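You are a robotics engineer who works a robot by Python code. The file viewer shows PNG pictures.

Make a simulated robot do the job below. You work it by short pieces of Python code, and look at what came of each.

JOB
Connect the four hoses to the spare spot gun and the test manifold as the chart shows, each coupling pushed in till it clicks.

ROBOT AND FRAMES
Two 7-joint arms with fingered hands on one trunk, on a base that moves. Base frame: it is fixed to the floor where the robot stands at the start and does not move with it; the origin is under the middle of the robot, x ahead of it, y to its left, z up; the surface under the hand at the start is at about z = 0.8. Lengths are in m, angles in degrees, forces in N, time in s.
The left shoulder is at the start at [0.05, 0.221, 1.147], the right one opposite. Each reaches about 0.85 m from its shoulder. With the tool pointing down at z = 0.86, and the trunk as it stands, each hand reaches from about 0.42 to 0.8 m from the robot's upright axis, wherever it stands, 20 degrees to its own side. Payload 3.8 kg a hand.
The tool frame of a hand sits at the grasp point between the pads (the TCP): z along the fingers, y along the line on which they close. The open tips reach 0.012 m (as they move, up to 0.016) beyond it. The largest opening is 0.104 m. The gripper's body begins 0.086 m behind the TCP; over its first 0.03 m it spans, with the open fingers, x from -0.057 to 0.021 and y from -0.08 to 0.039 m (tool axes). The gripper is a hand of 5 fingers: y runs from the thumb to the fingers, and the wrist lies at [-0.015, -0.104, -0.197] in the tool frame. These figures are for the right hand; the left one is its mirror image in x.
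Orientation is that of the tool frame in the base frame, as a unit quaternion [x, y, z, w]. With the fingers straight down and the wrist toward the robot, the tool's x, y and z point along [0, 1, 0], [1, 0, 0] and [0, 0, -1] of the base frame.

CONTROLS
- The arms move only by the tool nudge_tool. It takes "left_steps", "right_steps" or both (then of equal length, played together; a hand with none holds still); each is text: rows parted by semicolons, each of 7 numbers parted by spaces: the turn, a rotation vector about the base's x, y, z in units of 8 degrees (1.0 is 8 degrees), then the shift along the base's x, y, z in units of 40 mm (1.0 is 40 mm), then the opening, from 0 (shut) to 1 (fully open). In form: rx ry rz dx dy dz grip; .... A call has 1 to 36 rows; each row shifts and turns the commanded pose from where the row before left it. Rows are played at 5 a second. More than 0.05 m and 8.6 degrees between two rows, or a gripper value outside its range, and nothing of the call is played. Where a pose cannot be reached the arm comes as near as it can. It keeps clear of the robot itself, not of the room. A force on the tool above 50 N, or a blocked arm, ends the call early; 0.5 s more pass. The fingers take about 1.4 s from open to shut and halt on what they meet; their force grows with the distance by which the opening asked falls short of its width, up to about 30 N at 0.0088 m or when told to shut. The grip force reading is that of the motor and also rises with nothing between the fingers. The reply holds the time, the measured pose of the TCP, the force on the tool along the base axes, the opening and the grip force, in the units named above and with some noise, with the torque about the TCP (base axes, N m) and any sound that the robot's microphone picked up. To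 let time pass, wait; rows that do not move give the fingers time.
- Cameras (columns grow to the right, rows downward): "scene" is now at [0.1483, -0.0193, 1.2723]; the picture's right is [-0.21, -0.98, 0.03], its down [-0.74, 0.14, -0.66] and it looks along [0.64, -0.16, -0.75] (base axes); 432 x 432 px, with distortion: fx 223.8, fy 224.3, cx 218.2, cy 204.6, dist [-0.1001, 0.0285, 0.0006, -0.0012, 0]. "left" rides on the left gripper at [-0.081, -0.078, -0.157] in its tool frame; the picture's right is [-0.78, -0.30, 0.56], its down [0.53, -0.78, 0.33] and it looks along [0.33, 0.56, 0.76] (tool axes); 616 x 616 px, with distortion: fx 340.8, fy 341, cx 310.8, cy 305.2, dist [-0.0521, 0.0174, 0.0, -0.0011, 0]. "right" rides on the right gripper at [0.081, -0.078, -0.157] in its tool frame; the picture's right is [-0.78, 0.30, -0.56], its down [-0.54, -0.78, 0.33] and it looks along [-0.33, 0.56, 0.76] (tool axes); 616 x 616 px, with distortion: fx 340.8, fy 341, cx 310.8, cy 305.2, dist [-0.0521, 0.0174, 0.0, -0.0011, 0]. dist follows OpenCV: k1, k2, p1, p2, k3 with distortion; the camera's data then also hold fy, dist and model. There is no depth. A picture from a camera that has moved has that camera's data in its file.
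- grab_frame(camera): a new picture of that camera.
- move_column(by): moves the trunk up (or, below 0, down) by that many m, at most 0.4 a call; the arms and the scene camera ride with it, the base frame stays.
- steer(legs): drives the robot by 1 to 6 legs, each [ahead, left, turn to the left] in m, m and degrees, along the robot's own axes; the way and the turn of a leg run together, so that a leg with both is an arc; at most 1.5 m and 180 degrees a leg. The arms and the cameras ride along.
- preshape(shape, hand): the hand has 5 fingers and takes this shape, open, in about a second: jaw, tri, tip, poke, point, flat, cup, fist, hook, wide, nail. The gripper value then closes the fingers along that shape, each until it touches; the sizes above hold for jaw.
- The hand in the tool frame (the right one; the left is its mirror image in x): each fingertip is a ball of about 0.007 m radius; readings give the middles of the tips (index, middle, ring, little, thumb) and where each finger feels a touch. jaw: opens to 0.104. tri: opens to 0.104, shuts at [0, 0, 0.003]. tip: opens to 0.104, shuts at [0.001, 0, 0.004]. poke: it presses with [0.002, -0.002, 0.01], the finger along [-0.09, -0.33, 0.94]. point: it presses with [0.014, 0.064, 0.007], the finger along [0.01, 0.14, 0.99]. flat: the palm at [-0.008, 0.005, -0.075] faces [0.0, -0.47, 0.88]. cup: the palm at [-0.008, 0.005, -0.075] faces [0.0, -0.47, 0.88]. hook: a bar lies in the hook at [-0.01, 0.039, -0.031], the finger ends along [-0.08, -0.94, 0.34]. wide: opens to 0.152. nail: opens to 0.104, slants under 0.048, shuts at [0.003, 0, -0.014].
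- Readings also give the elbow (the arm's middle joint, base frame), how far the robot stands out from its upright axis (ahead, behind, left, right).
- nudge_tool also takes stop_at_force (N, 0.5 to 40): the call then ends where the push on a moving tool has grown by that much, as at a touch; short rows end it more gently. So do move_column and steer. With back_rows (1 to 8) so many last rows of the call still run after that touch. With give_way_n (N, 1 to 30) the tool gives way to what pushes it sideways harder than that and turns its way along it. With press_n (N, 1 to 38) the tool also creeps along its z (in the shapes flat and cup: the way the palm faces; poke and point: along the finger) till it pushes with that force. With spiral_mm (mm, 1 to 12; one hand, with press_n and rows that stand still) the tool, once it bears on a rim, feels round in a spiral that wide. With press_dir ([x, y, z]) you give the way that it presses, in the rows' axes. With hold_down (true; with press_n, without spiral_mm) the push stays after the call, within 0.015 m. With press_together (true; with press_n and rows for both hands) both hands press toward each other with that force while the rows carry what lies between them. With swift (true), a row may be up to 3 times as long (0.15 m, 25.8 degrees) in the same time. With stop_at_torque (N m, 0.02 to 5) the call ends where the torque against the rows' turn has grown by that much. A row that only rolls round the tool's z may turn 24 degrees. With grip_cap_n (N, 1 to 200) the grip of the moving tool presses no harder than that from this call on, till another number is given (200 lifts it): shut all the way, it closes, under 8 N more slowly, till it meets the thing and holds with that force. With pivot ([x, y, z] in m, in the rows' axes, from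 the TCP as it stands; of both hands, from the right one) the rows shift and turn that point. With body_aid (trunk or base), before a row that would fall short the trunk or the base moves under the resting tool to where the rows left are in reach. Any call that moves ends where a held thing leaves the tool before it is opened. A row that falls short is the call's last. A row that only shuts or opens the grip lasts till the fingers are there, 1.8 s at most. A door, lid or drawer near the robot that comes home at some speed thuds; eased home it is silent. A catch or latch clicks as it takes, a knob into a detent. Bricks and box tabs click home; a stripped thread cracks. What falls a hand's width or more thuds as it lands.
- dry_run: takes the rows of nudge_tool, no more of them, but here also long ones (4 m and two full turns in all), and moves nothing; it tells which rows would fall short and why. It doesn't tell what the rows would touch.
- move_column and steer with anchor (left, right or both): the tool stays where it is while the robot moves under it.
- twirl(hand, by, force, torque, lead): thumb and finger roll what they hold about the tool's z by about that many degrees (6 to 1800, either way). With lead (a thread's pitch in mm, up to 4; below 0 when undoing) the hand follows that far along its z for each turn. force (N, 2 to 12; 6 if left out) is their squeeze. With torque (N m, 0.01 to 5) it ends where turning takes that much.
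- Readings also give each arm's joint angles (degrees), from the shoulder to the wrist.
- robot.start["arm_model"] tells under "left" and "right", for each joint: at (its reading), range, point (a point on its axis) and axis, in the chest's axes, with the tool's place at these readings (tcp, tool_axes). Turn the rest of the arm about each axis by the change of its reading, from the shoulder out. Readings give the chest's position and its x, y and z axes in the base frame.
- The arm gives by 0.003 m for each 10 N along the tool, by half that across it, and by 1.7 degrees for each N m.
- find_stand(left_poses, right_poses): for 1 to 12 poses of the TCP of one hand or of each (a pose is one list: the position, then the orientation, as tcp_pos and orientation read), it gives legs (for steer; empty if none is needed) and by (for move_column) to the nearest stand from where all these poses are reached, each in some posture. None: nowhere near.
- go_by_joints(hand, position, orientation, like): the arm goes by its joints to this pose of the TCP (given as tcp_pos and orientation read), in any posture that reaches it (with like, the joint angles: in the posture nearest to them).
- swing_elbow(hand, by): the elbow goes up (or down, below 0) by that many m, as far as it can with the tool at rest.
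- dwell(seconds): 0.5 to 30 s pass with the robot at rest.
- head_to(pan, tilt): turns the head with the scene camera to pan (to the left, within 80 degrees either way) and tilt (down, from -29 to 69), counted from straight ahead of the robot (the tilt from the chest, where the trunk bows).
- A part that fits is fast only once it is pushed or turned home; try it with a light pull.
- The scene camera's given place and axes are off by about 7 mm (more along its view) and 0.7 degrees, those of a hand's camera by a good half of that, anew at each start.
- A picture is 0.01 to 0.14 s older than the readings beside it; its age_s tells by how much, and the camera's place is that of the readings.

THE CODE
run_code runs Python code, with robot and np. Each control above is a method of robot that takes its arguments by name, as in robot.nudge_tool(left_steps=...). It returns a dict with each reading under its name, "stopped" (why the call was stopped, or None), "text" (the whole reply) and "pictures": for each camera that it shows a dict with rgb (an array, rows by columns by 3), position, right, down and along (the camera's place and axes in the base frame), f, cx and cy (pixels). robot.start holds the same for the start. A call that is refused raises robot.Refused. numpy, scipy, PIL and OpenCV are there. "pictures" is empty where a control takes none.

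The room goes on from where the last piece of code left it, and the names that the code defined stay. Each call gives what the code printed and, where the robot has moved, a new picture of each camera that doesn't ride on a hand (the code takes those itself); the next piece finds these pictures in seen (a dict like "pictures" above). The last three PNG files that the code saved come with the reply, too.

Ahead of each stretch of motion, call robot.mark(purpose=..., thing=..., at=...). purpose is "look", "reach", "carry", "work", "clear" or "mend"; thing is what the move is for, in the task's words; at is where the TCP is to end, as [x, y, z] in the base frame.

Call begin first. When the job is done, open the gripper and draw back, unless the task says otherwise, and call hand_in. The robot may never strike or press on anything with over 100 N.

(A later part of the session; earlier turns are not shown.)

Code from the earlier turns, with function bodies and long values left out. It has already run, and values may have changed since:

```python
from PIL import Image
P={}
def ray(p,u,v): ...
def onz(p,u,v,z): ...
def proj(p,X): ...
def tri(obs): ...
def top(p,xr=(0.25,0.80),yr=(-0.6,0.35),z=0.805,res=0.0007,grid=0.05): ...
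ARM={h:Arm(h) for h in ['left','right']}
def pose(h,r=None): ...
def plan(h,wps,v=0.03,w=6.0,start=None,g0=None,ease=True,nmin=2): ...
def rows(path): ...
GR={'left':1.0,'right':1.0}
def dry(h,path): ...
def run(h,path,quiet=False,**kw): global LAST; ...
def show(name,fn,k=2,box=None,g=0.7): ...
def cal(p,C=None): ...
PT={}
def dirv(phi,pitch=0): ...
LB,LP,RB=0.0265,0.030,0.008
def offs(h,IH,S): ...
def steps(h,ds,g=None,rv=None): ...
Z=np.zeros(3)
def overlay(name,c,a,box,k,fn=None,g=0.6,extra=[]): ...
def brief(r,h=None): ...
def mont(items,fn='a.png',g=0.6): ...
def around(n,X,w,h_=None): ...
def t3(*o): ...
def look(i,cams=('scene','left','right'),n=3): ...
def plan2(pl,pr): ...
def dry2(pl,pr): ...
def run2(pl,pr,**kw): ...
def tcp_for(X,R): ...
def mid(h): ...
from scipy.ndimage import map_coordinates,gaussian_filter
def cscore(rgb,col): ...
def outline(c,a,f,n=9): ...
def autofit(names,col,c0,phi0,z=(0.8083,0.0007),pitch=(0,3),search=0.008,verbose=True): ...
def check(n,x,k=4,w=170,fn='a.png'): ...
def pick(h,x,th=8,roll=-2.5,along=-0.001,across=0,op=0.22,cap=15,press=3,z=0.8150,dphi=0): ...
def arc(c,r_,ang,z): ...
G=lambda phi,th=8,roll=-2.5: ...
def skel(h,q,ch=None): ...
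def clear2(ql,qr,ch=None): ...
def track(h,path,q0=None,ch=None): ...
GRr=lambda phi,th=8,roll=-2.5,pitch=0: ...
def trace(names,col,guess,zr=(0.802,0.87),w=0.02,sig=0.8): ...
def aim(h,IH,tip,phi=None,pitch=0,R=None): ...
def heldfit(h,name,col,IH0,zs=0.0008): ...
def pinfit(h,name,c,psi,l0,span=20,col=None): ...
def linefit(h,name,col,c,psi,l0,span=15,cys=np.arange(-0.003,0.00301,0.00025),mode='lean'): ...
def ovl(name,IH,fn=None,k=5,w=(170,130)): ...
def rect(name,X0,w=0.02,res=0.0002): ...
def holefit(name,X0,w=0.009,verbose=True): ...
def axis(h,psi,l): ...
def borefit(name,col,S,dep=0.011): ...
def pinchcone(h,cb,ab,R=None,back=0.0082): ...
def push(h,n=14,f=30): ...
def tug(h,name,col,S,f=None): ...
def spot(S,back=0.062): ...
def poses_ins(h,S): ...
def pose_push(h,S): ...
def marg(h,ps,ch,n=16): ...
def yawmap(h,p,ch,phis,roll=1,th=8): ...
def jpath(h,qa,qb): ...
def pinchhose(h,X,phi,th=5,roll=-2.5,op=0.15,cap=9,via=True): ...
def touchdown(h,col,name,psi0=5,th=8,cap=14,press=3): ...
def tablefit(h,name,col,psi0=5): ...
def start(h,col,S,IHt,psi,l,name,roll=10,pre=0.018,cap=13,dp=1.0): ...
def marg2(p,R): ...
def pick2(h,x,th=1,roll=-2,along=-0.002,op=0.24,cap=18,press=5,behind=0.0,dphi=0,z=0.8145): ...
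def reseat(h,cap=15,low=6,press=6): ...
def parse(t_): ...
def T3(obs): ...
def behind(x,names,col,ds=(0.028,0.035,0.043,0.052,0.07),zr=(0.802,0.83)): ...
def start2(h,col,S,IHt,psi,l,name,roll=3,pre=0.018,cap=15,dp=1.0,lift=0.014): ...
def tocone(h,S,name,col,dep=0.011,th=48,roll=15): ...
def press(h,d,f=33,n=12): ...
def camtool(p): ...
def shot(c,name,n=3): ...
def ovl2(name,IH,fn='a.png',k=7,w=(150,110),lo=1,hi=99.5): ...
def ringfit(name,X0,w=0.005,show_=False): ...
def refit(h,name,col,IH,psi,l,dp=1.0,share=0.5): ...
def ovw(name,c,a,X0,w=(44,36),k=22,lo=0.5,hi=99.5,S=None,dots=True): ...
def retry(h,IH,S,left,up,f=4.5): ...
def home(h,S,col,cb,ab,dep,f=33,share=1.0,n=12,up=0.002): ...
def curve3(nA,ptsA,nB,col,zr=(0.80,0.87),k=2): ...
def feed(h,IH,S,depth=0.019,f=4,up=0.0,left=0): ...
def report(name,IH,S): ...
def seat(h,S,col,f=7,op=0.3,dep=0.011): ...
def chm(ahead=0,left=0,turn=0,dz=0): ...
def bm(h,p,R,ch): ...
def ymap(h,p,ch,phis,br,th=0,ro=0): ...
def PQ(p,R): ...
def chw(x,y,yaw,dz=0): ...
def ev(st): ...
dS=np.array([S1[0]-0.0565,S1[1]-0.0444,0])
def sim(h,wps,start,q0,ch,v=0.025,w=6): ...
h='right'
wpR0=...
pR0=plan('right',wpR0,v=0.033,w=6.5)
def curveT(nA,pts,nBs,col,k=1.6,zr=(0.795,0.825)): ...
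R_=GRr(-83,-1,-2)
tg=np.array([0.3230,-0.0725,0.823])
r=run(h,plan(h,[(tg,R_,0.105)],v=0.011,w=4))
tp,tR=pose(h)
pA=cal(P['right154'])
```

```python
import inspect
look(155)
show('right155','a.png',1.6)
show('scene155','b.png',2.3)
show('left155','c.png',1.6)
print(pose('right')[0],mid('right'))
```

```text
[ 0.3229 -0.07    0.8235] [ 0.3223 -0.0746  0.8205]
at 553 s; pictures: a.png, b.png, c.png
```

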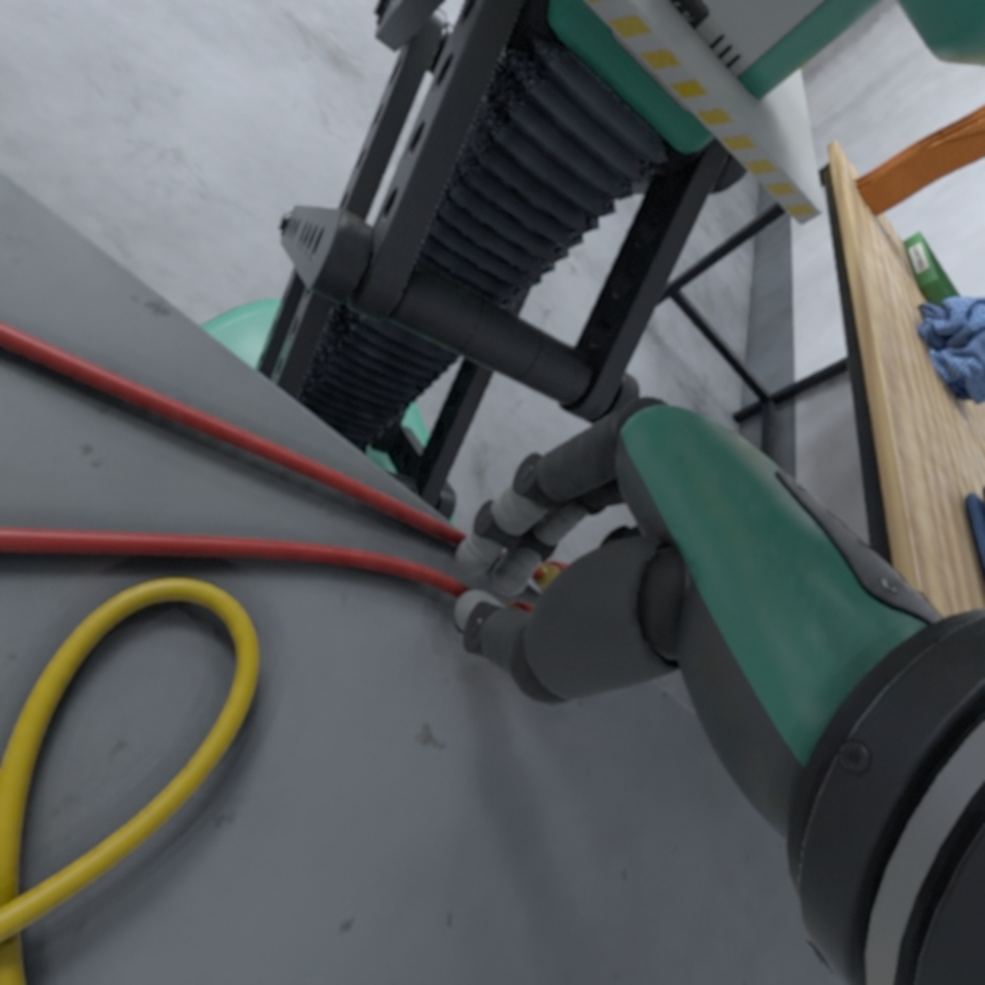

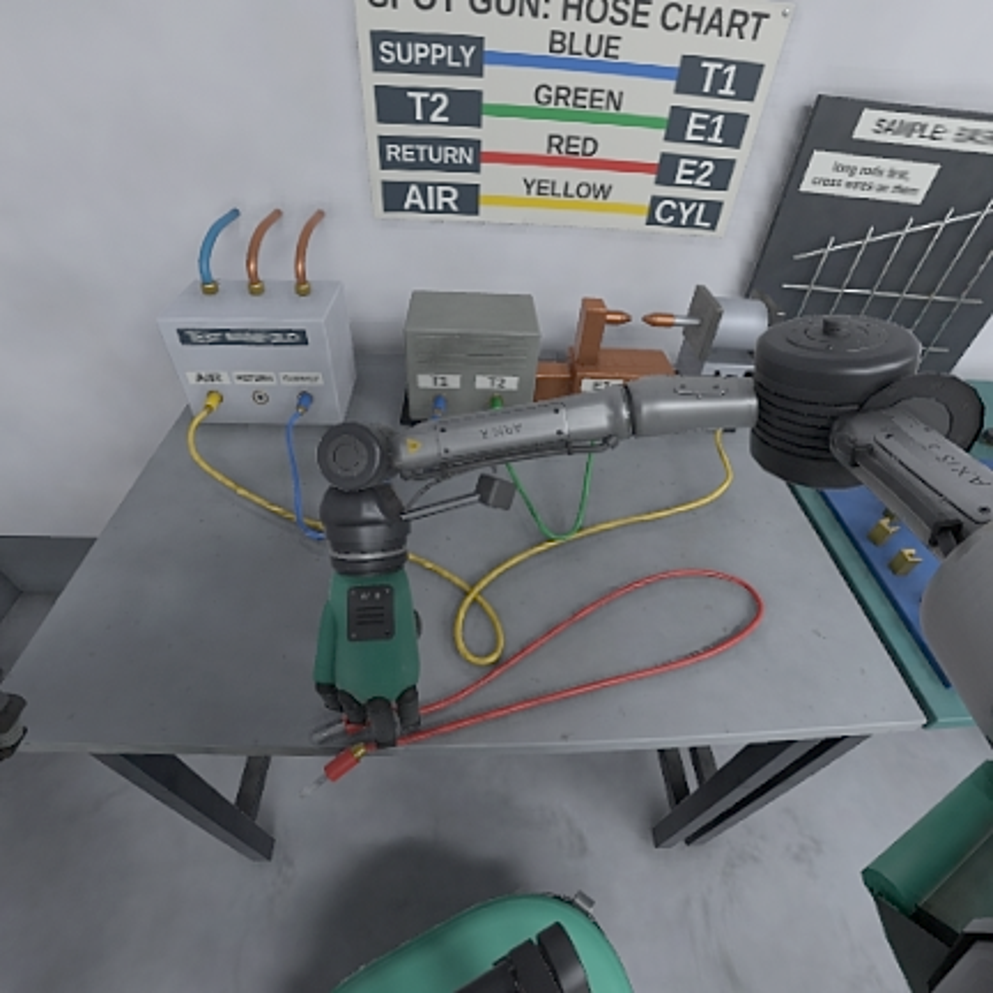

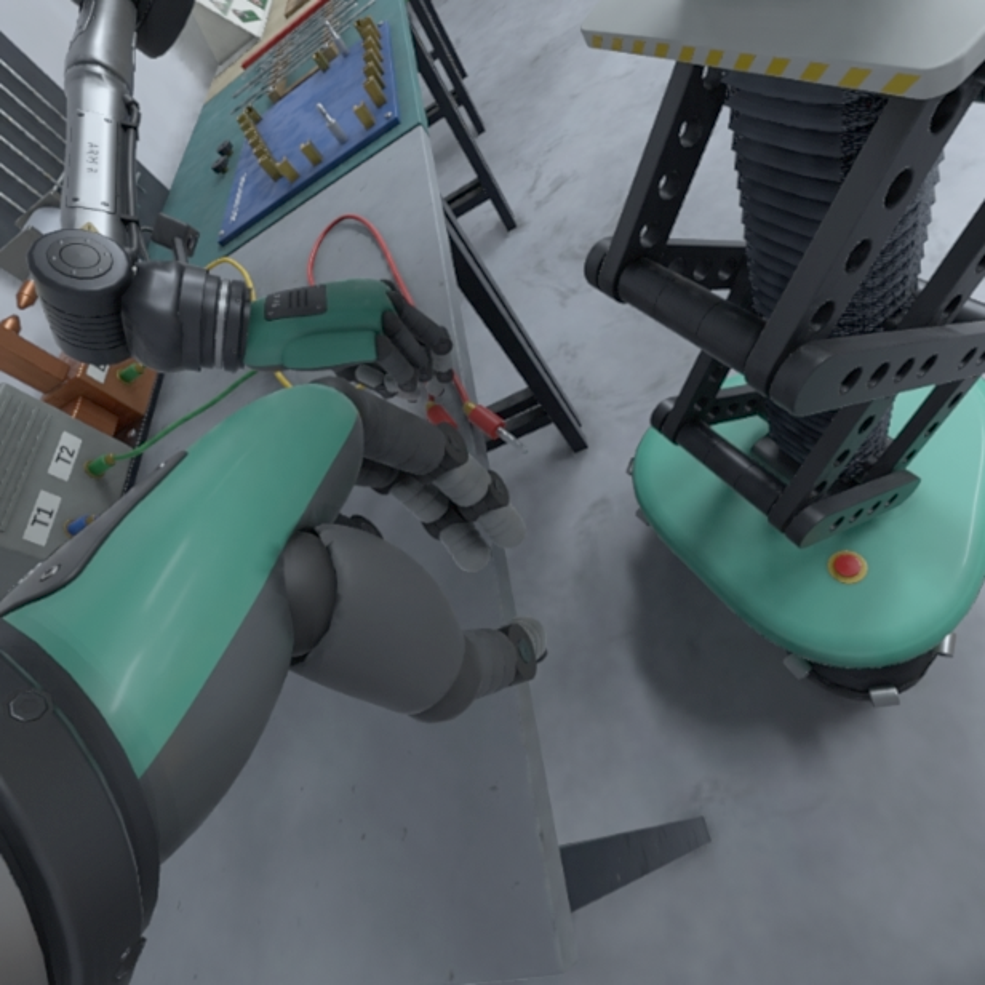

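```python
h='right'
tp,tR=pose(h)
tg=np.array([0.3230,-0.0725,0.8130])
robot.mark(purpose='reach',thing='red hose behind its first coupling',at=tg.tolist())
r=run(h,plan(h,[(tg,tR,0.105)],v=0.005,nmin=3))
e=tg-pose(h)[0];e[2]=0
r=robot.nudge_tool(right_steps=steps(h,[e*0.5],0.09)+'; '+steps(h,[Z,Z],0),grip_cap_n=10,press_n=2.5,press_dir=[0,0,-1]);GR[h]=0;brief(r,h)
print(r['right_fingertips'],mid(h),r.get('right_touch'))
shot('right','right156',2);mont([('right156',(200,270,400,430),5)])
```

```text
t 553.8 stopped: None base [-0.0177, -0.157, 24.9]
right [0.3229, -0.071, 0.8126] [0.748, -0.663, -0.018, 0.005] F [0.1, -0.5, 2.2] M [-0.03, -0.04, -0.02] open 0.0107 gf 0.1 q [86.5, 34.8, -100.6, 98.4, -62.6, 81.0, 75.2]
  > right_touch: [[0.0133, 0.0131, 0.0123], -, -, -, [0.0031, -0.0151, 0.0126]]
  > right joints allow a turn about the tool's z of: [80.0, -260.0]
  err mm [-0.1  1.5 -0.4] deg [ 0.1 -0.2 -0. ]
t 555.1 stopped: None base [-0.0177, -0.157, 24.9]
right [0.3234, -0.0732, 0.8142] [0.748, -0.663, -0.018, 0.005] F [0.3, 1.1, 2.7] M [-0.05, -0.04, -0.01] open 0.0 gf 9.8 q [86.7, 35.1, -100.5, 98.7, -62.6, 81.1, 75.2]
  > left_mean force: [0.14, 0.09, -0.03]
  > right_mean force: [-0.08, 0.62, 3.2]
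  > right_touch: [-, -, -, -, [0.0043, -0.0156, 0.0125]]
  > right joints allow a turn about the tool's z of: [80.0, -260.0]
[[0.01, 0.0052, 0.0047], [-0.0085, 0.0058, 0.005], [-0.0251, -0.0066, -0.0572], [-0.0364, -0.0074, -0.0635], [0.0003, -0.0114, 0.0042]] [ 0.3269 -0.0779  0.8096] [None, None, None, None, [0.0043, -0.0156, 0.0125]]
at 555 s; pictures: scene, a.png
```

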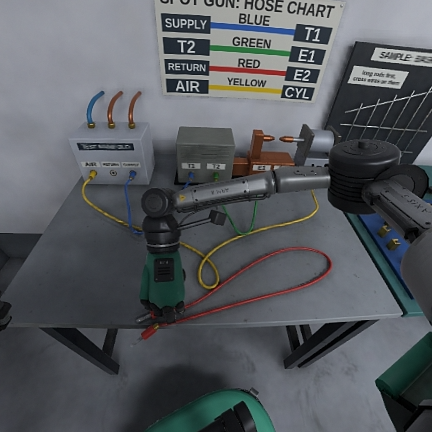

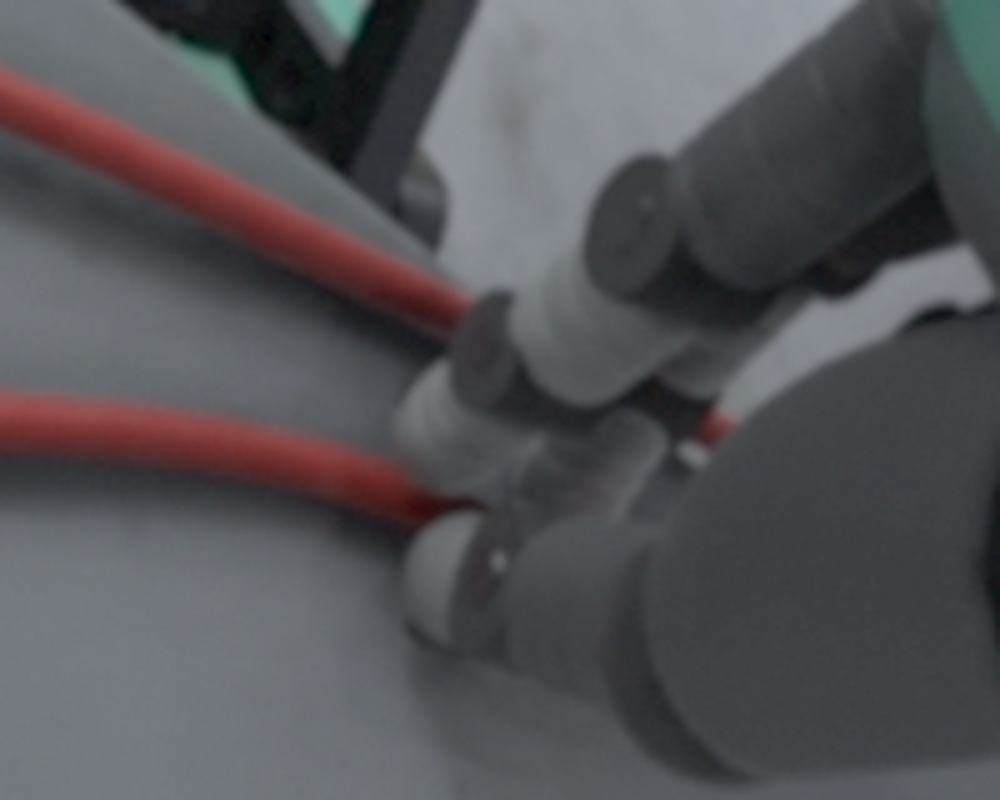

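```python
tp,tR=pose('right')
wr=[(tp+[0.003,0,0.02],tR,0),((0.36,-0.08,0.90),GRr(-88,-5,10),0),((0.50,-0.15,1.0),GRr(-105,-5,28),0)]
pr=plan('right',wr,v=0.016,w=4)
tq=track('right',pr);print(len(pr),[int(ARM['right'].margin(q[None])[0]) for q,e in tq],max(e for q,e in tq),tq[-1][0].round())
wl=[((0.30,0.08,0.92),G(-130,0,10),0.2),((0.32,-0.06,0.87),G(-85,0,8),0.15),((0.317,-0.132,0.812),G(-72,0,-2),0.15)]
pl=plan('left',wl,v=0.02,w=6)
tl=track('left',pl);print(len(pl),[int(ARM['left'].margin(q[None])[0]) for q,e in tl],max(e for q,e in tl),tl[-1][0].round())
print([clear2(q,tq[-1][0]) for q,e in tl])
dry('right',pr);
```

```text
23 [33, 33, 32, 32, 32, 33, 33, 33, 33, 33, 32, 31, 30, 29, 28, 27, 26, 26, 25, 25, 24, 24, 24] 8.567730715669676e-11 [110.  54. -94. 104. -72.  91.  88.]
24 [30, 29, 28, 27, 26, 25, 23, 21, 19, 17, 16, 14, 14, 14, 15, 16, 18, 18, 18, 16, 15, 14, 13, 12] 1.1162349245248285e-09 [  65.    8.  -97.  117.   18. -102.   97.]
[np.float64(0.32), np.float64(0.312), np.float64(0.303), np.float64(0.294), np.float64(0.283), np.float64(0.271), np.float64(0.257), np.float64(0.241), np.float64(0.225), np.float64(0.208), np.float64(0.194), np.float64(0.179), np.float64(0.164), np.float64(0.151), np.float64(0.14), np.float64(0.133), np.float64(0.13), np.float64(0.132), np.float64(0.135), np.float64(0.139), np.float64(0.143), np.float64(0.148), np.float64(0.152), np.float64(0.148)]
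dry 22 rows: every row is in reach
right fingertips at the last pose, as now bent (base frame): [[0.498, -0.159, 0.991], [0.5, -0.141, 0.992], [0.485, -0.125, 1.055], [0.485, -0.114, 1.062], [0.513, -0.153, 0.999]]
at 555 s; pictures: scene
```

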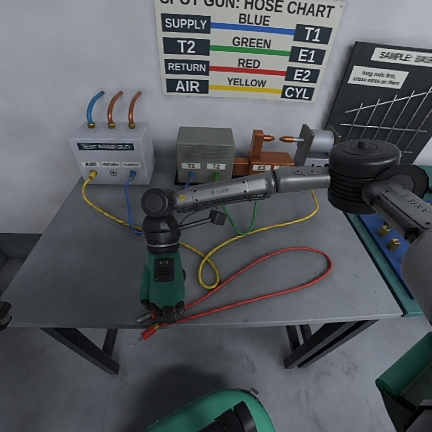

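```python
robot.mark(purpose='carry',thing='red hose, first end toward E2',at=[0.40,-0.10,0.93])
pr=plan('right',[(tp+[0.004,0,0.02],tR,0),((0.36,-0.08,0.885),GRr(-88,-5,10),0),((0.41,-0.10,0.93),GRr(-94,-5,17),0)],v=0.013,w=4)
r=run('right',pr,grip_cap_n=12);print(r['right_fingertips'])
look(157,n=2);show('scene157','a.png',2.3);show('right157','b.png',1.6);show('left157','c.png',1.6)
```

```text
t 559.0 stopped: None base [-0.0177, -0.157, 24.9]
right [0.4117, -0.1008, 0.9284] [-0.679, 0.718, -0.077, 0.129] F [-0.4, -0.1, -0.3] M [0.02, 0.0, 0.02] open 0.0 gf 12.1 q [100.8, 48.6, -94.5, 109.4, -68.3, 83.8, 85.7]
  > right joints allow a turn about the tool's z of: [80.0, -190.0]
  err mm [ 1.7 -0.8 -1.6] deg [-0.1  0.4  0. ]
[[0.008, 0.0055, 0.0051], [-0.0095, 0.0062, 0.0051], [-0.0253, -0.0042, -0.0657], [-0.0371, -0.0058, -0.0714], [-0.0009, -0.0094, 0.0033]]
at 559 s; pictures: scene, a.png, b.png, c.png
```

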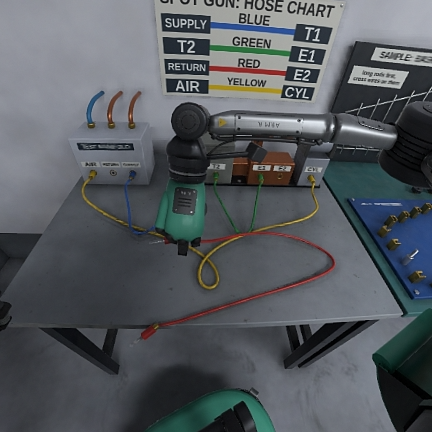

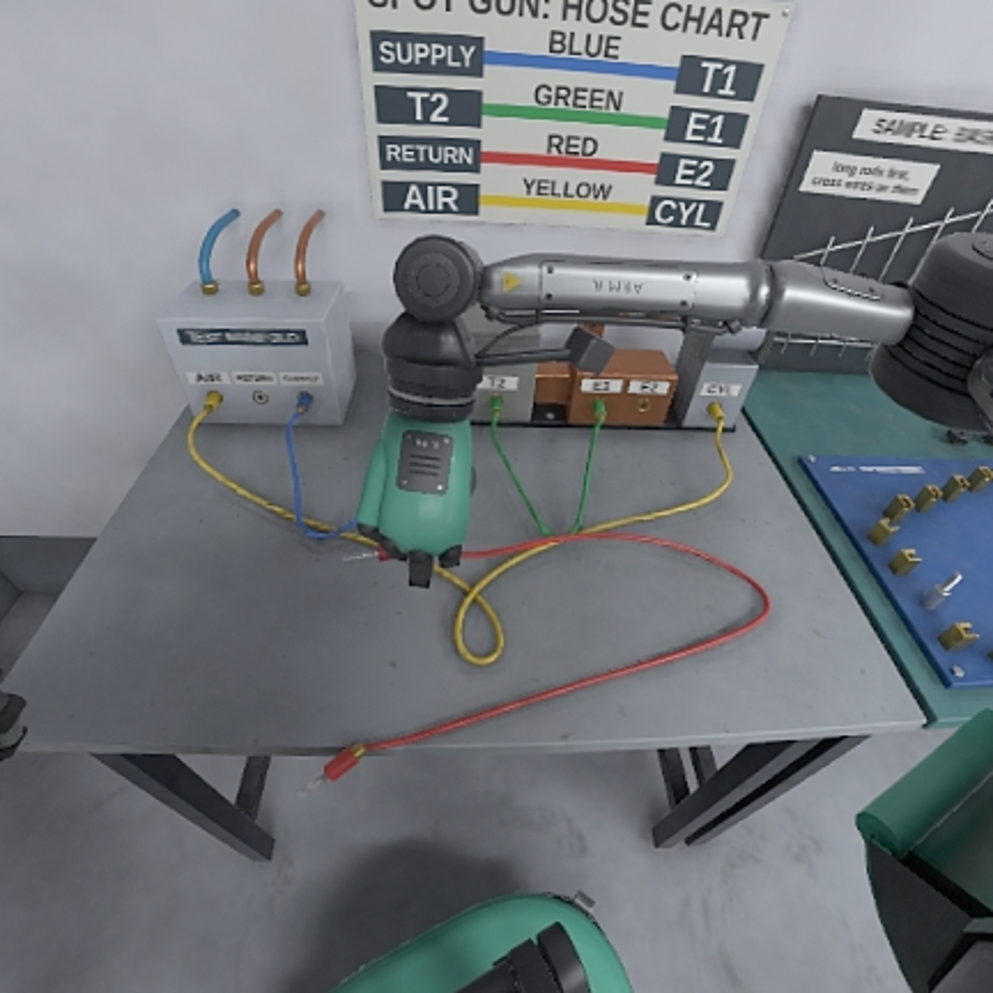

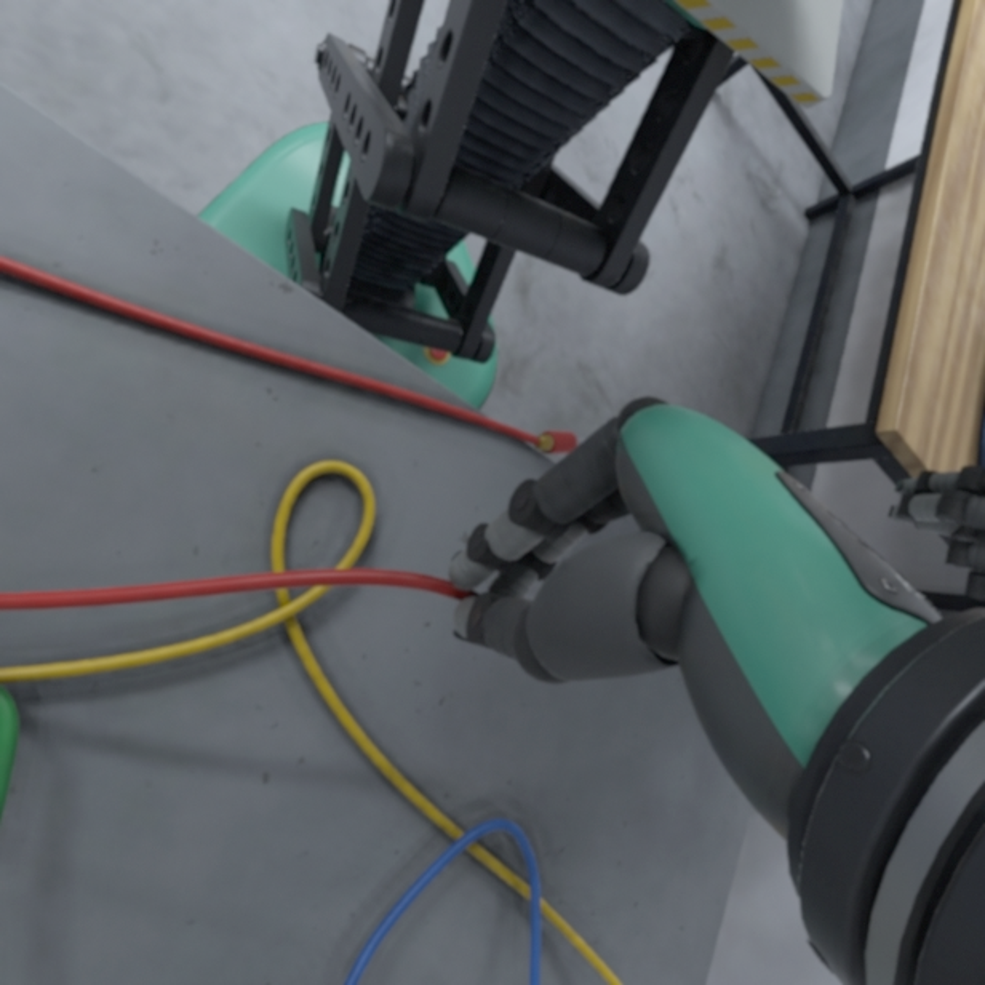

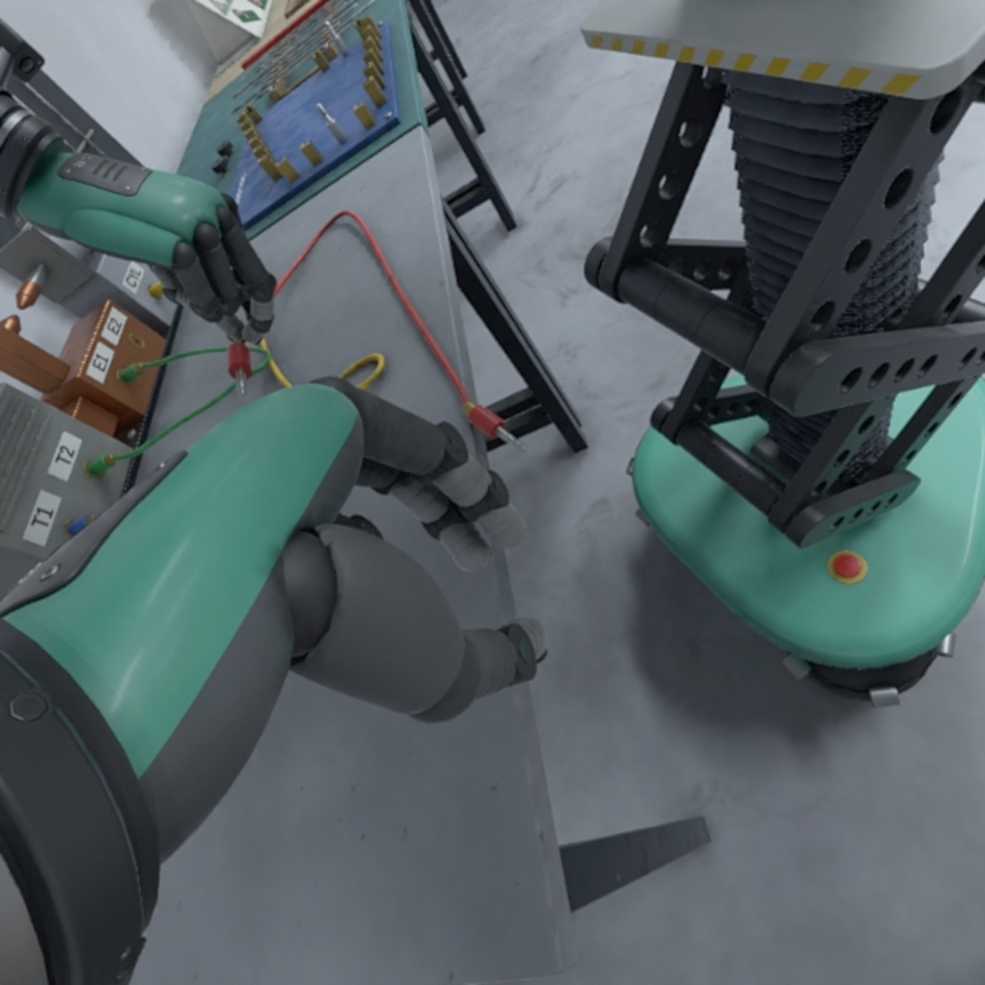

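```python
g=[(0.300,-0.075,-70),(0.307,-0.095,-72),(0.312,-0.115,-73),(0.320,-0.142,-73),(0.328,-0.17,-73),(0.337,-0.2,-73),(0.352,-0.25,-73)]
print('RL');A1=trace(['right157','left157'],'red',g,zr=(0.795,0.825),w=0.012)
print('RS');A2=trace(['right157','scene157'],'red',g,zr=(0.795,0.825),w=0.012)
print('RLS');A3=trace(['right157','scene157','left157','right155'],'red',g,zr=(0.795,0.825),w=0.012)
mont([('left157',(120,170,240,270),5),('right157',(250,220,400,320),4)])
```

```text
RL
[ 0.2989 -0.0754  0.802 ] 0.81
[ 0.3055 -0.0955  0.804 ] 0.83
[ 0.312  -0.115   0.8035] 0.89
[ 0.3208 -0.1418  0.8045] 0.87
[ 0.3303 -0.1693  0.8035] 0.88
[ 0.3408 -0.1988  0.8025] 0.89
[ 0.357  -0.2485  0.802 ] 0.84
RS
[ 0.2989 -0.0754  0.802 ] 0.89
[ 0.3055 -0.0955  0.803 ] 0.9
[ 0.312 -0.115  0.804] 0.91
[ 0.3208 -0.1418  0.8045] 0.89
[ 0.3303 -0.1693  0.804 ] 0.9
[ 0.3408 -0.1988  0.803 ] 0.89
[ 0.357  -0.2485  0.802 ] 0.88
RLS
[ 0.2989 -0.0754  0.802 ] 0.64
[ 0.3051 -0.0956  0.8045] 0.85
[ 0.3116 -0.1151  0.806 ] 0.86
[ 0.3204 -0.1419  0.808 ] 0.83
[ 0.3299 -0.1694  0.8085] 0.81
[ 0.3397 -0.1992  0.808 ] 0.76
[ 0.357  -0.2485  0.802 ] 0.65
at 559 s; pictures: a.png
```

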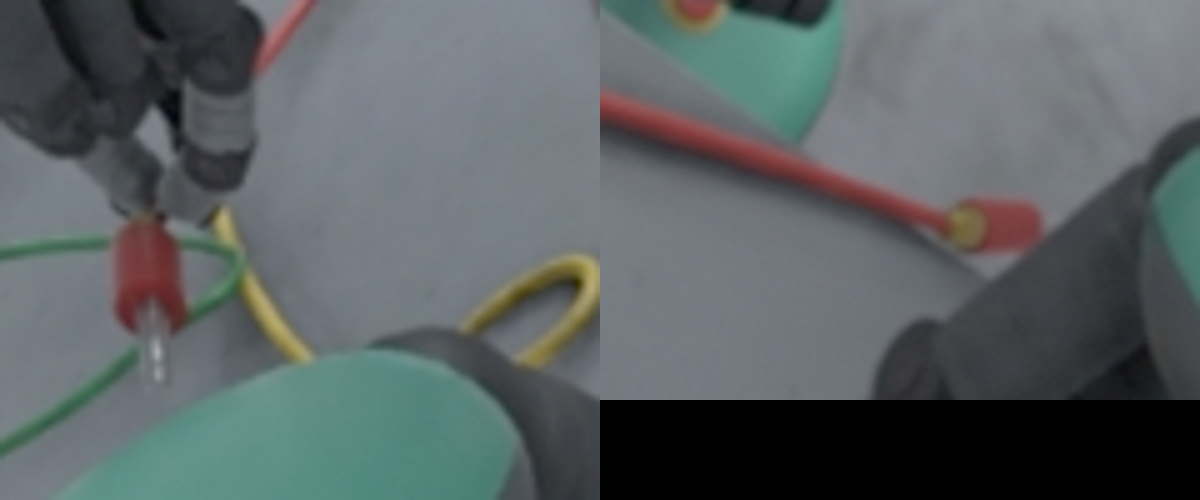

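```python
x2=autofit(['left157','right157','scene157'],'red',(0.279,-0.025,0),127,z=(0.798,0.005),pitch=(-10,10))
print(LB,LP,RB)
ims=[top(cal(P[n]),(0.24,0.36),(-0.16,0.04),z=0.800,res=0.00025,grid=0.02) for n in ('right157','left157','scene157')]
im=Image.new('RGB',(ims[0].width,ims[0].height*3))
for i,a in enumerate(ims): im.paste(a,(0,i*a.height))
im.save('a.png')
g=[(0.292,-0.05,-65),(0.295,-0.06,-68),(0.2975,-0.07,-70),(0.301,-0.08,-70)]
trace(['right157','left157'],'red',g,zr=(0.79,0.815),w=0.008);trace(['right157','scene157'],'red',g,zr=(0.79,0.815),w=0.008);
```

```text
auto [ 0.2733 -0.0467  0.8021] phi 133.1 pitch 1.5 score 27.9
0.0265 0.03 0.008
[ 0.2891 -0.0514  0.79  ] 0.73
[ 0.2946 -0.0601  0.8025] 0.86
[ 0.2975 -0.07    0.801 ] 0.84
[ 0.3006 -0.0801  0.803 ] 0.85
[ 0.2924 -0.0498  0.804 ] 0.86
[ 0.295  -0.06    0.8025] 0.87
[ 0.2975 -0.07    0.8015] 0.88
[ 0.3006 -0.0801  0.802 ] 0.87
at 559 s; pictures: a.png
```

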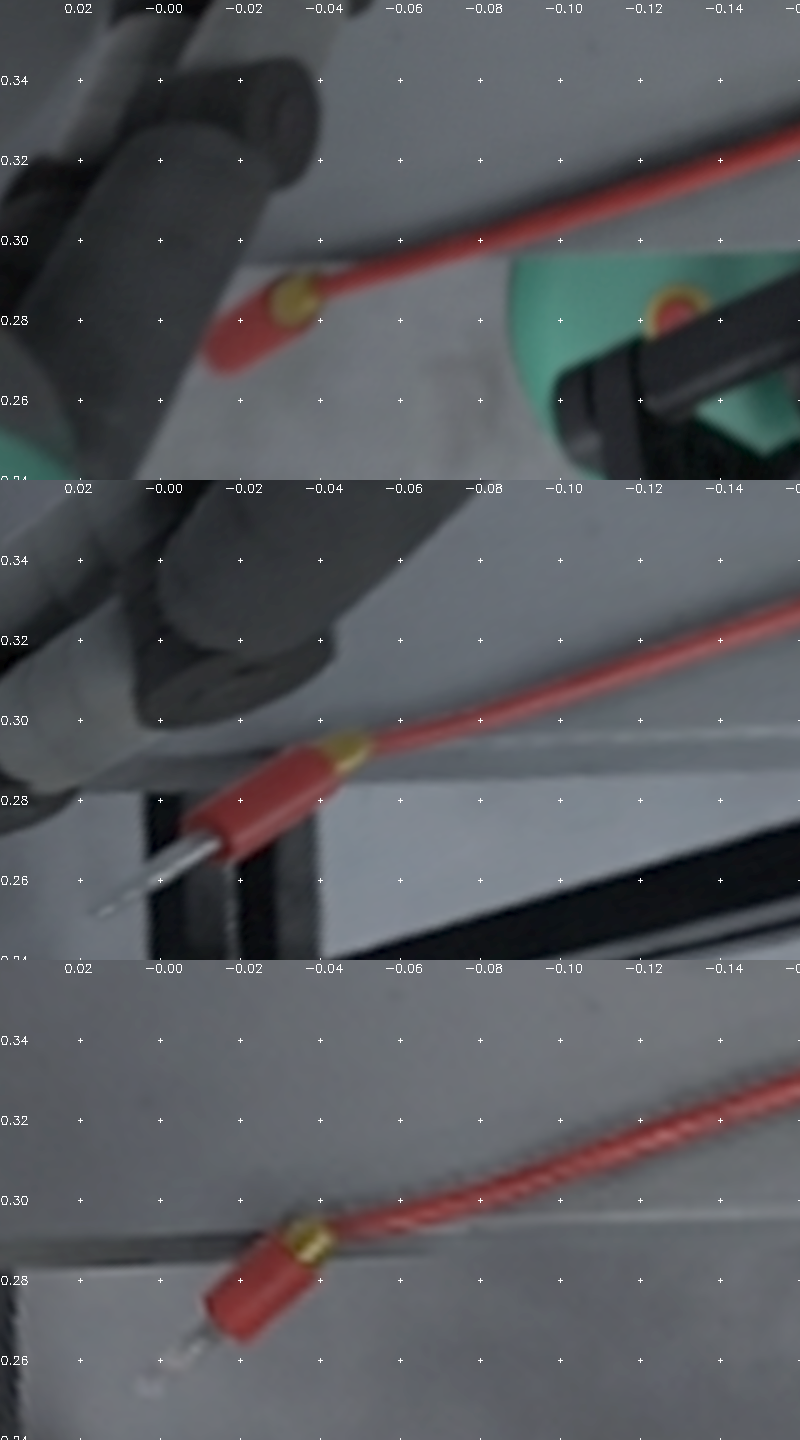

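```python
qr=track('right',plan('right',[((0.50,-0.15,1.0),GRr(-105,-5,28),0)],v=0.02))[-1][0]
for phi in (-67,-80):
  for th in (0,12,-12):
    for roll in (10,18,26):
        wl=[((0.27,0.08,0.90),G(-130,0,10),0.2),((0.28,-0.03,0.85),G(phi-12,th,roll),0.15),((0.2935,-0.058,0.807),G(phi,th,roll),0.15)]
        pl=plan('left',wl,v=0.02,w=6);tl=track('left',pl)
        r=robot.dry_run(left_steps=rows(pl))
        print(phi,th,roll,len(pl),min(int(ARM['left'].margin(q[None])[0]) for q,e in tl),round(max(e for q,e in tl),4),tl[-1][0].round(),clear2(tl[-1][0],qr),r['text'].split('fingertips')[0][:160].replace('\n',' '))
```

```text
-67 0 10 23 6 0.0 [  61.   23.  -87.  124.   28. -101.   91.] 0.148 every row is in reach left 
-67 0 18 23 9 0.0 [ 64.  23. -85. 120.  39. -98.  89.] 0.123 every row is in reach left 
-67 0 26 24 11 0.0 [ 66.  22. -84. 115.  50. -96.  87.] 0.1 every row is in reach left 
-67 12 10 24 6 0.0 [ 56.  31. -83. 129.  25. -89.  94.] 0.153 every row is in reach left 
-67 12 18 24 10 0.0 [ 60.  31. -82. 125.  37. -87.  93.] 0.128 every row is in reach left 
-67 12 26 25 11 0.0 [ 62.  30. -81. 121.  48. -86.  91.] 0.105 every row is in reach left 
-67 -12 10 23 4 0.0 [  64.   14.  -89.  117.   30. -110.   87.] 0.148 every row is in reach left 
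-67 -12 18 23 7 0.0 [  67.   14.  -88.  114.   41. -107.   85.] 0.123 every row is in reach left 
-67 -12 26 23 9 0.0 [  69.   14.  -87.  109.   50. -105.   82.] 0.098 every row is in reach left 
-80 0 10 21 7 0.0 [ 61.  26. -87. 125.  29. -93.  79.] 0.168 every row is in reach left 
-80 0 18 21 10 0.0 [ 65.  24. -86. 121.  41. -93.  77.] 0.142 every row is in reach left 
-80 0 26 21 11 0.0 [ 67.  23. -85. 115.  51. -92.  74.] 0.117 every row is in reach left 
-80 12 10 21 8 0.0 [ 57.  34. -83. 129.  30. -81.  80.] 0.167 every row is in reach left 
-80 12 18 22 11 0.0 [ 61.  32. -82. 124.  42. -81.  79.] 0.14 every row is in reach left 
-80 12 26 22 11 0.0 [ 64.  30. -82. 119.  53. -82.  76.] 0.114 every row is in reach left 
-80 -12 10 21 7 0.0 [  64.   17.  -90.  120.   28. -104.   76.] 0.156 every row is in reach left 
-80 -12 18 21 9 0.0 [  67.   16.  -89.  116.   40. -102.   74.] 0.132 every row is in reach left 
-80 -12 26 21 10 0.0 [  70.   15.  -88.  110.   49. -101.   71.] 0.104 every row is in reach left
at 559 s; pictures: scene
```

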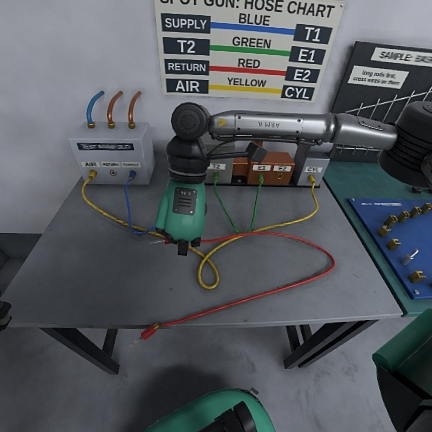

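```python
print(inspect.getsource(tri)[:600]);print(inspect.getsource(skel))
k=1.6
def tt(a,b):
    o1,d1=ray(cal(P['right155']),a[0]/k,a[1]/k);o2,d2=ray(cal(P['left155']),b[0]/k,b[1]/k)
    s=np.linalg.lstsq(np.c_[d1,-d2],o2-o1,rcond=None)[0];X=(o1+d1*s[0]+o2+d2*s[1])/2
    print(X.round(3),'miss',np.linalg.norm(o1+d1*s[0]-o2-d2*s[1]).round(3),'r',np.linalg.norm(X[:2]-[-0.0177,-0.157]).round(3));return X
tt((625,395),(800,385));tt((345,265),(605,265));tt((815,212),(920,95));tt((815,212),(583,35))
for roll in (20,26,32,38):
    R=G(-70,-5,roll);p=np.array([0.2935,-0.058,0.807])
    wl=[((0.27,0.08,0.90),G(-130,0,10),0.2),((0.28,-0.03,0.85),G(-82,-5,roll),0.15),(p,R,0.15)]
    pl=plan('left',wl,v=0.02,w=6);tl=track('left',pl);r=robot.dry_run(left_steps=rows(pl))
    print(roll,'wrist',(p+R@[0.015,-0.104,-0.197]).round(3),'cam',(p+R@[-0.081,-0.078,-0.157]).round(3),[int(ARM['left'].margin(q[None])[0]) for q,e in tl],r['text'].split('fingertips')[0][:200])
    print([(np.round(a,3).tolist(),np.round(b,3).tolist()) for a,b,c in skel('left',tl[-1][0],None)])
```

```text
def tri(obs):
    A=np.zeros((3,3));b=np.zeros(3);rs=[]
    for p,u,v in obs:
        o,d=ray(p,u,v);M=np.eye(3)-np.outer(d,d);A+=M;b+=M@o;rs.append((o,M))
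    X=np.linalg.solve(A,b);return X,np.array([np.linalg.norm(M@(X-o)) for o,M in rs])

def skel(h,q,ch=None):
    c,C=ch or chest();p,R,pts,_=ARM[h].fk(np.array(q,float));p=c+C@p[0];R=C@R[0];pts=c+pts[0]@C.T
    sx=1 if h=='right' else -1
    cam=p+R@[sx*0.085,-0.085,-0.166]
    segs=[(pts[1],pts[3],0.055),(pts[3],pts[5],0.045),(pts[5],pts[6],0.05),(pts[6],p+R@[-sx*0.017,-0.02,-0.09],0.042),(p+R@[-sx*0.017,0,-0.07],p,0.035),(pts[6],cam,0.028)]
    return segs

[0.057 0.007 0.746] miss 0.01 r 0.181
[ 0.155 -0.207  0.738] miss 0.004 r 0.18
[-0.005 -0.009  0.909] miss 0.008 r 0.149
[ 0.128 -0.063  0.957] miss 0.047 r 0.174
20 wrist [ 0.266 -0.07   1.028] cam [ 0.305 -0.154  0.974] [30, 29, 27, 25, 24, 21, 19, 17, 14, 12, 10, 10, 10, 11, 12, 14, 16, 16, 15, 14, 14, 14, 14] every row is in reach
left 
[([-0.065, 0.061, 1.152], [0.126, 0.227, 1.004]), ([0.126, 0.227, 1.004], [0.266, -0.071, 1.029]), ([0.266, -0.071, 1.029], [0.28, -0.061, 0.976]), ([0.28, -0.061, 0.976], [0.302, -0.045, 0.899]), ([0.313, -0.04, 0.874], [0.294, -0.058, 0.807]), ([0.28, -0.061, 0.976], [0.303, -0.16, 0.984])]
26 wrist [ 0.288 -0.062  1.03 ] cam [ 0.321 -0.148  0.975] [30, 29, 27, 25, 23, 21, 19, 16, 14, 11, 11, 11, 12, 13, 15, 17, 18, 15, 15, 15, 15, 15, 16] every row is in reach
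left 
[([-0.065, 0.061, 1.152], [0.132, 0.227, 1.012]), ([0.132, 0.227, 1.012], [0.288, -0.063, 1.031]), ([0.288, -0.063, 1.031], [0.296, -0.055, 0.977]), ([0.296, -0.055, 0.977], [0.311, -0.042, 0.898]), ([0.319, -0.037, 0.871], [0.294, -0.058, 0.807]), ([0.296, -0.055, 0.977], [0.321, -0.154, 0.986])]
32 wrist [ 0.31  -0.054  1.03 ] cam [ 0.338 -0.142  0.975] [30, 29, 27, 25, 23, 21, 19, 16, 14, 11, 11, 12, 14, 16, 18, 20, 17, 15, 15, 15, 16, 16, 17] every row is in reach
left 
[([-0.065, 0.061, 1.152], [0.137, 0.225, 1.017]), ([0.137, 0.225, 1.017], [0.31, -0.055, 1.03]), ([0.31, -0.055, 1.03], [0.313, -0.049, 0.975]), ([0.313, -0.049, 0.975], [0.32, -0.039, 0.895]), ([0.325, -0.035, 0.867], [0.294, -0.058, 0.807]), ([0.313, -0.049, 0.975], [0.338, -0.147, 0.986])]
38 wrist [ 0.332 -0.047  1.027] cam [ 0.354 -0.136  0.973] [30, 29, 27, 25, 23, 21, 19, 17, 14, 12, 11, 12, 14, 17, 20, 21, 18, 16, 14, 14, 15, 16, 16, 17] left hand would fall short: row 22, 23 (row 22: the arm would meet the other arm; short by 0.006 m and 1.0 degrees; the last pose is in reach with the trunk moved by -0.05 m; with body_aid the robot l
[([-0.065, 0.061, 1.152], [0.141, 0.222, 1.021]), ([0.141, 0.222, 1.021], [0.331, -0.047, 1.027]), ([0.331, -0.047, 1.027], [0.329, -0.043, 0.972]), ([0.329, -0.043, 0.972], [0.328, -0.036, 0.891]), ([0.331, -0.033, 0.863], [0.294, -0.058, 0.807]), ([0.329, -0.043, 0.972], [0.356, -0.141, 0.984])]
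at 559 s; pictures: scene
```

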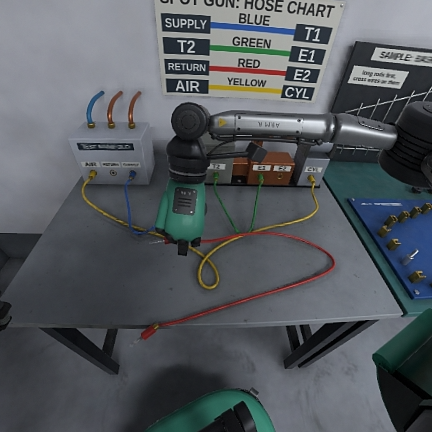

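```python
for i in range(1): 
    shot('left','left158',6);shot('scene','scene158',8);shot('right','right158',4)
x2=autofit(['left158','right158','scene158'],'red',(0.279,-0.025,0),127,z=(0.797,0.004),pitch=(-12,10),search=0.002)
c=x2[:3];a=dirv(x2[3],x2[4])
ims=[]
for n,w,k in (('left158',(70,60),7),('scene158',(49,42),10),('right158',(70,60),7)):
    overlay(n,c,a,around(n,c+a*0.008,*w),k,'t.png');ims.append(Image.open('t.png').copy())
im=Image.new('RGB',(sum(i.width for i in ims),ims[0].height));x_=0
for i in ims: im.paste(i,(x_,0));x_+=i.width
im.save('a.png')
print('pin base',c+a*LB/2,'tip',c+a*(LB/2+LP))
print(robot.start['arm_model']['left'] if False else [j['range'] for j in robot.start['arm_model']['left']['joints']] if 'joints' in robot.start['arm_model']['left'] else list(robot.start['arm_model']['left']))
```

```text
auto [ 0.2941 -0.0162  0.8025] phi 123.5 pitch -3.9 score 27.7
pin base [ 0.2868 -0.0052  0.8016] tip [0.2703 0.0198 0.7996]
['at', 'range', 'point', 'axis', 'slides', 'tcp', 'tool_axes']
at 559 s; pictures: t.png, a.png
```

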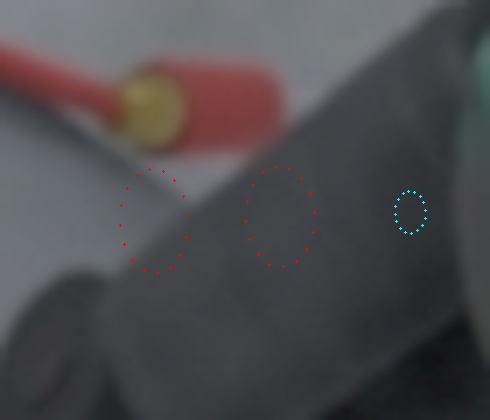

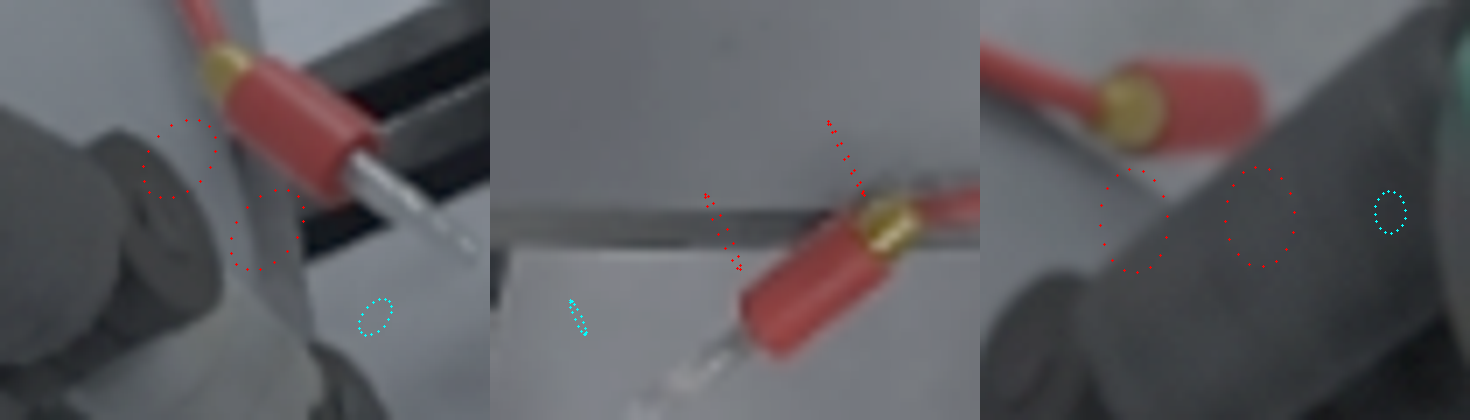

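```python
bx={n:(around(n,c+a*0.008,*w),k) for n,w,k in (('left158',(70,60),7),('scene158',(49,42),10),('right158',(70,60),7))}
def ob(n,u,v): b,k=bx[n];return (cal(P[n]),b[0]+u/k-0.5,b[1]+v/k-0.5)
Xr,e1=tri([ob('left158',255,88),ob('scene158',383,238),ob('right158',165,108)])
Xf,e2=tri([ob('left158',352,165),ob('scene158',272,325),ob('right158',258,105)])
Xt,e3=tri([ob('left158',472,252),ob('scene158',140,414)])
print(Xr.round(4),e1.round(4),Xf.round(4),e2.round(4),Xt.round(4),e3.round(4))
d=Xt-Xr;print(np.linalg.norm(Xf-Xr),np.linalg.norm(Xt-Xf),np.degrees(np.arctan2(d[1],d[0])),np.degrees(np.arcsin(d[2]/np.linalg.norm(d))))
print(robot.start['arm_model']['left']['range'])
for phi in (-52,-62):
  for th in (0,12,24):
    for roll in (0,8):
        Xp=Xf+(Xt-Xf)*0.6
        wl=[((0.25,0.10,0.90),G(-130,0,10),0.2),((0.255,0.01,0.85),G(phi-15,th,roll+4),0.15),(Xp+[0,0,0.004],G(phi,th,roll),0.15)]
        pl=plan('left',wl,v=0.02,w=6);tl=track('left',pl)
        r=robot.dry_run(left_steps=rows(pl))
        print(phi,th,roll,len(pl),min(int(ARM['left'].margin(q[None])[0]) for q,e in tl),round(max(e for q,e in tl),4),tl[-1][0].round(),r['text'].split('fingertips')[0][:200].replace('\n',' '))
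```

```text
[ 0.2853 -0.035   0.8044] [0.0008 0.0008 0.0007] [ 0.2711 -0.0152  0.7974] [0.0001 0.0003 0.0003] [0.2551 0.0079 0.791 ] [0.0007 0.0007]
0.02541994176964696 0.028762866329968235 125.09980851275824 -14.353054819676949
[[-66.0, 170.0], [-23.0, 147.0], [-147.0, 147.0], [2.0, 144.0], [-164.0, 164.0], [-115.0, 115.0], [-172.0, 172.0]]
-52 0 0 26 2 0.0159 [  62.   30.  -96.  133.   16. -108.  109.] left hand would fall short: row 15 (row 15: joint 4 at its end (1 is at the shoulder); short by 0.006 m and 3.0 degrees; another posture of the arm reaches the last pose; with body_aid the robot looks
-52 0 8 26 2 0.0 [  57.   32.  -87.  131.   23. -105.  102.] every row is in reach left 
-52 12 0 26 2 0.0256 [  69.   38. -105.  138.   13.  -94.  121.] left hand would fall short: row 15, 16, 17, 19 (row 15: joint 4 at its end (1 is at the shoulder); short by 0.006 m and 4.0 degrees; another posture of the arm reaches the last pose; with body_aid the
-52 12 8 26 2 0.0042 [ 53.  42. -86. 137.  17. -93. 107.] every row is in reach left 
-52 24 0 27 2 0.0333 [  70.   46. -111.  141.    2.  -81.  130.] left hand would fall short: row 16, 17, 18, 19, 21 (row 16: joint 4 at its end (1 is at the shoulder); short by 0.005 m and 3.0 degrees; another posture of the arm reaches the last pose; with body_aid
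-52 24 8 27 2 0.0144 [ 56.  51. -92. 140.  11. -77. 118.] every row is in reach left 
-62 0 0 24 2 0.0147 [  61.   35.  -96.  135.   13. -101.   99.] left hand would fall short: row 15 (row 15: joint 4 at its end (1 is at the shoulder); short by 0.006 m and 3.0 degrees; another posture of the arm reaches the last pose; with body_aid the robot looks
-62 0 8 24 2 0.0 [ 57.  35. -87. 133.  22. -99.  93.] every row is in reach left 
-62 12 0 24 2 0.0203 [ 63.  44. -99. 139.  10. -86. 107.] left hand would fall short: row 15, 16 (row 15: joint 4 at its end (1 is at the shoulder); short by 0.006 m and 3.0 degrees; another posture of the arm reaches the last pose; with body_aid the robot l
-62 12 8 24 2 0.0 [ 51.  45. -83. 137.  19. -86.  96.] every row is in reach left 
-62 24 0 25 2 0.0218 [ 56.  54. -96. 141.   2. -70. 111.] left hand would fall short: row 17, 19 (row 17: joint 4 at its end (1 is at the shoulder); short by 0.009 m and 6.0 degrees; another posture of the arm reaches the last pose; with body_aid the robot l
-62 24 8 25 2 0.0022 [ 44.  54. -79. 140.  15. -70. 100.] every row is in reach left
at 559 s; pictures: scene
```

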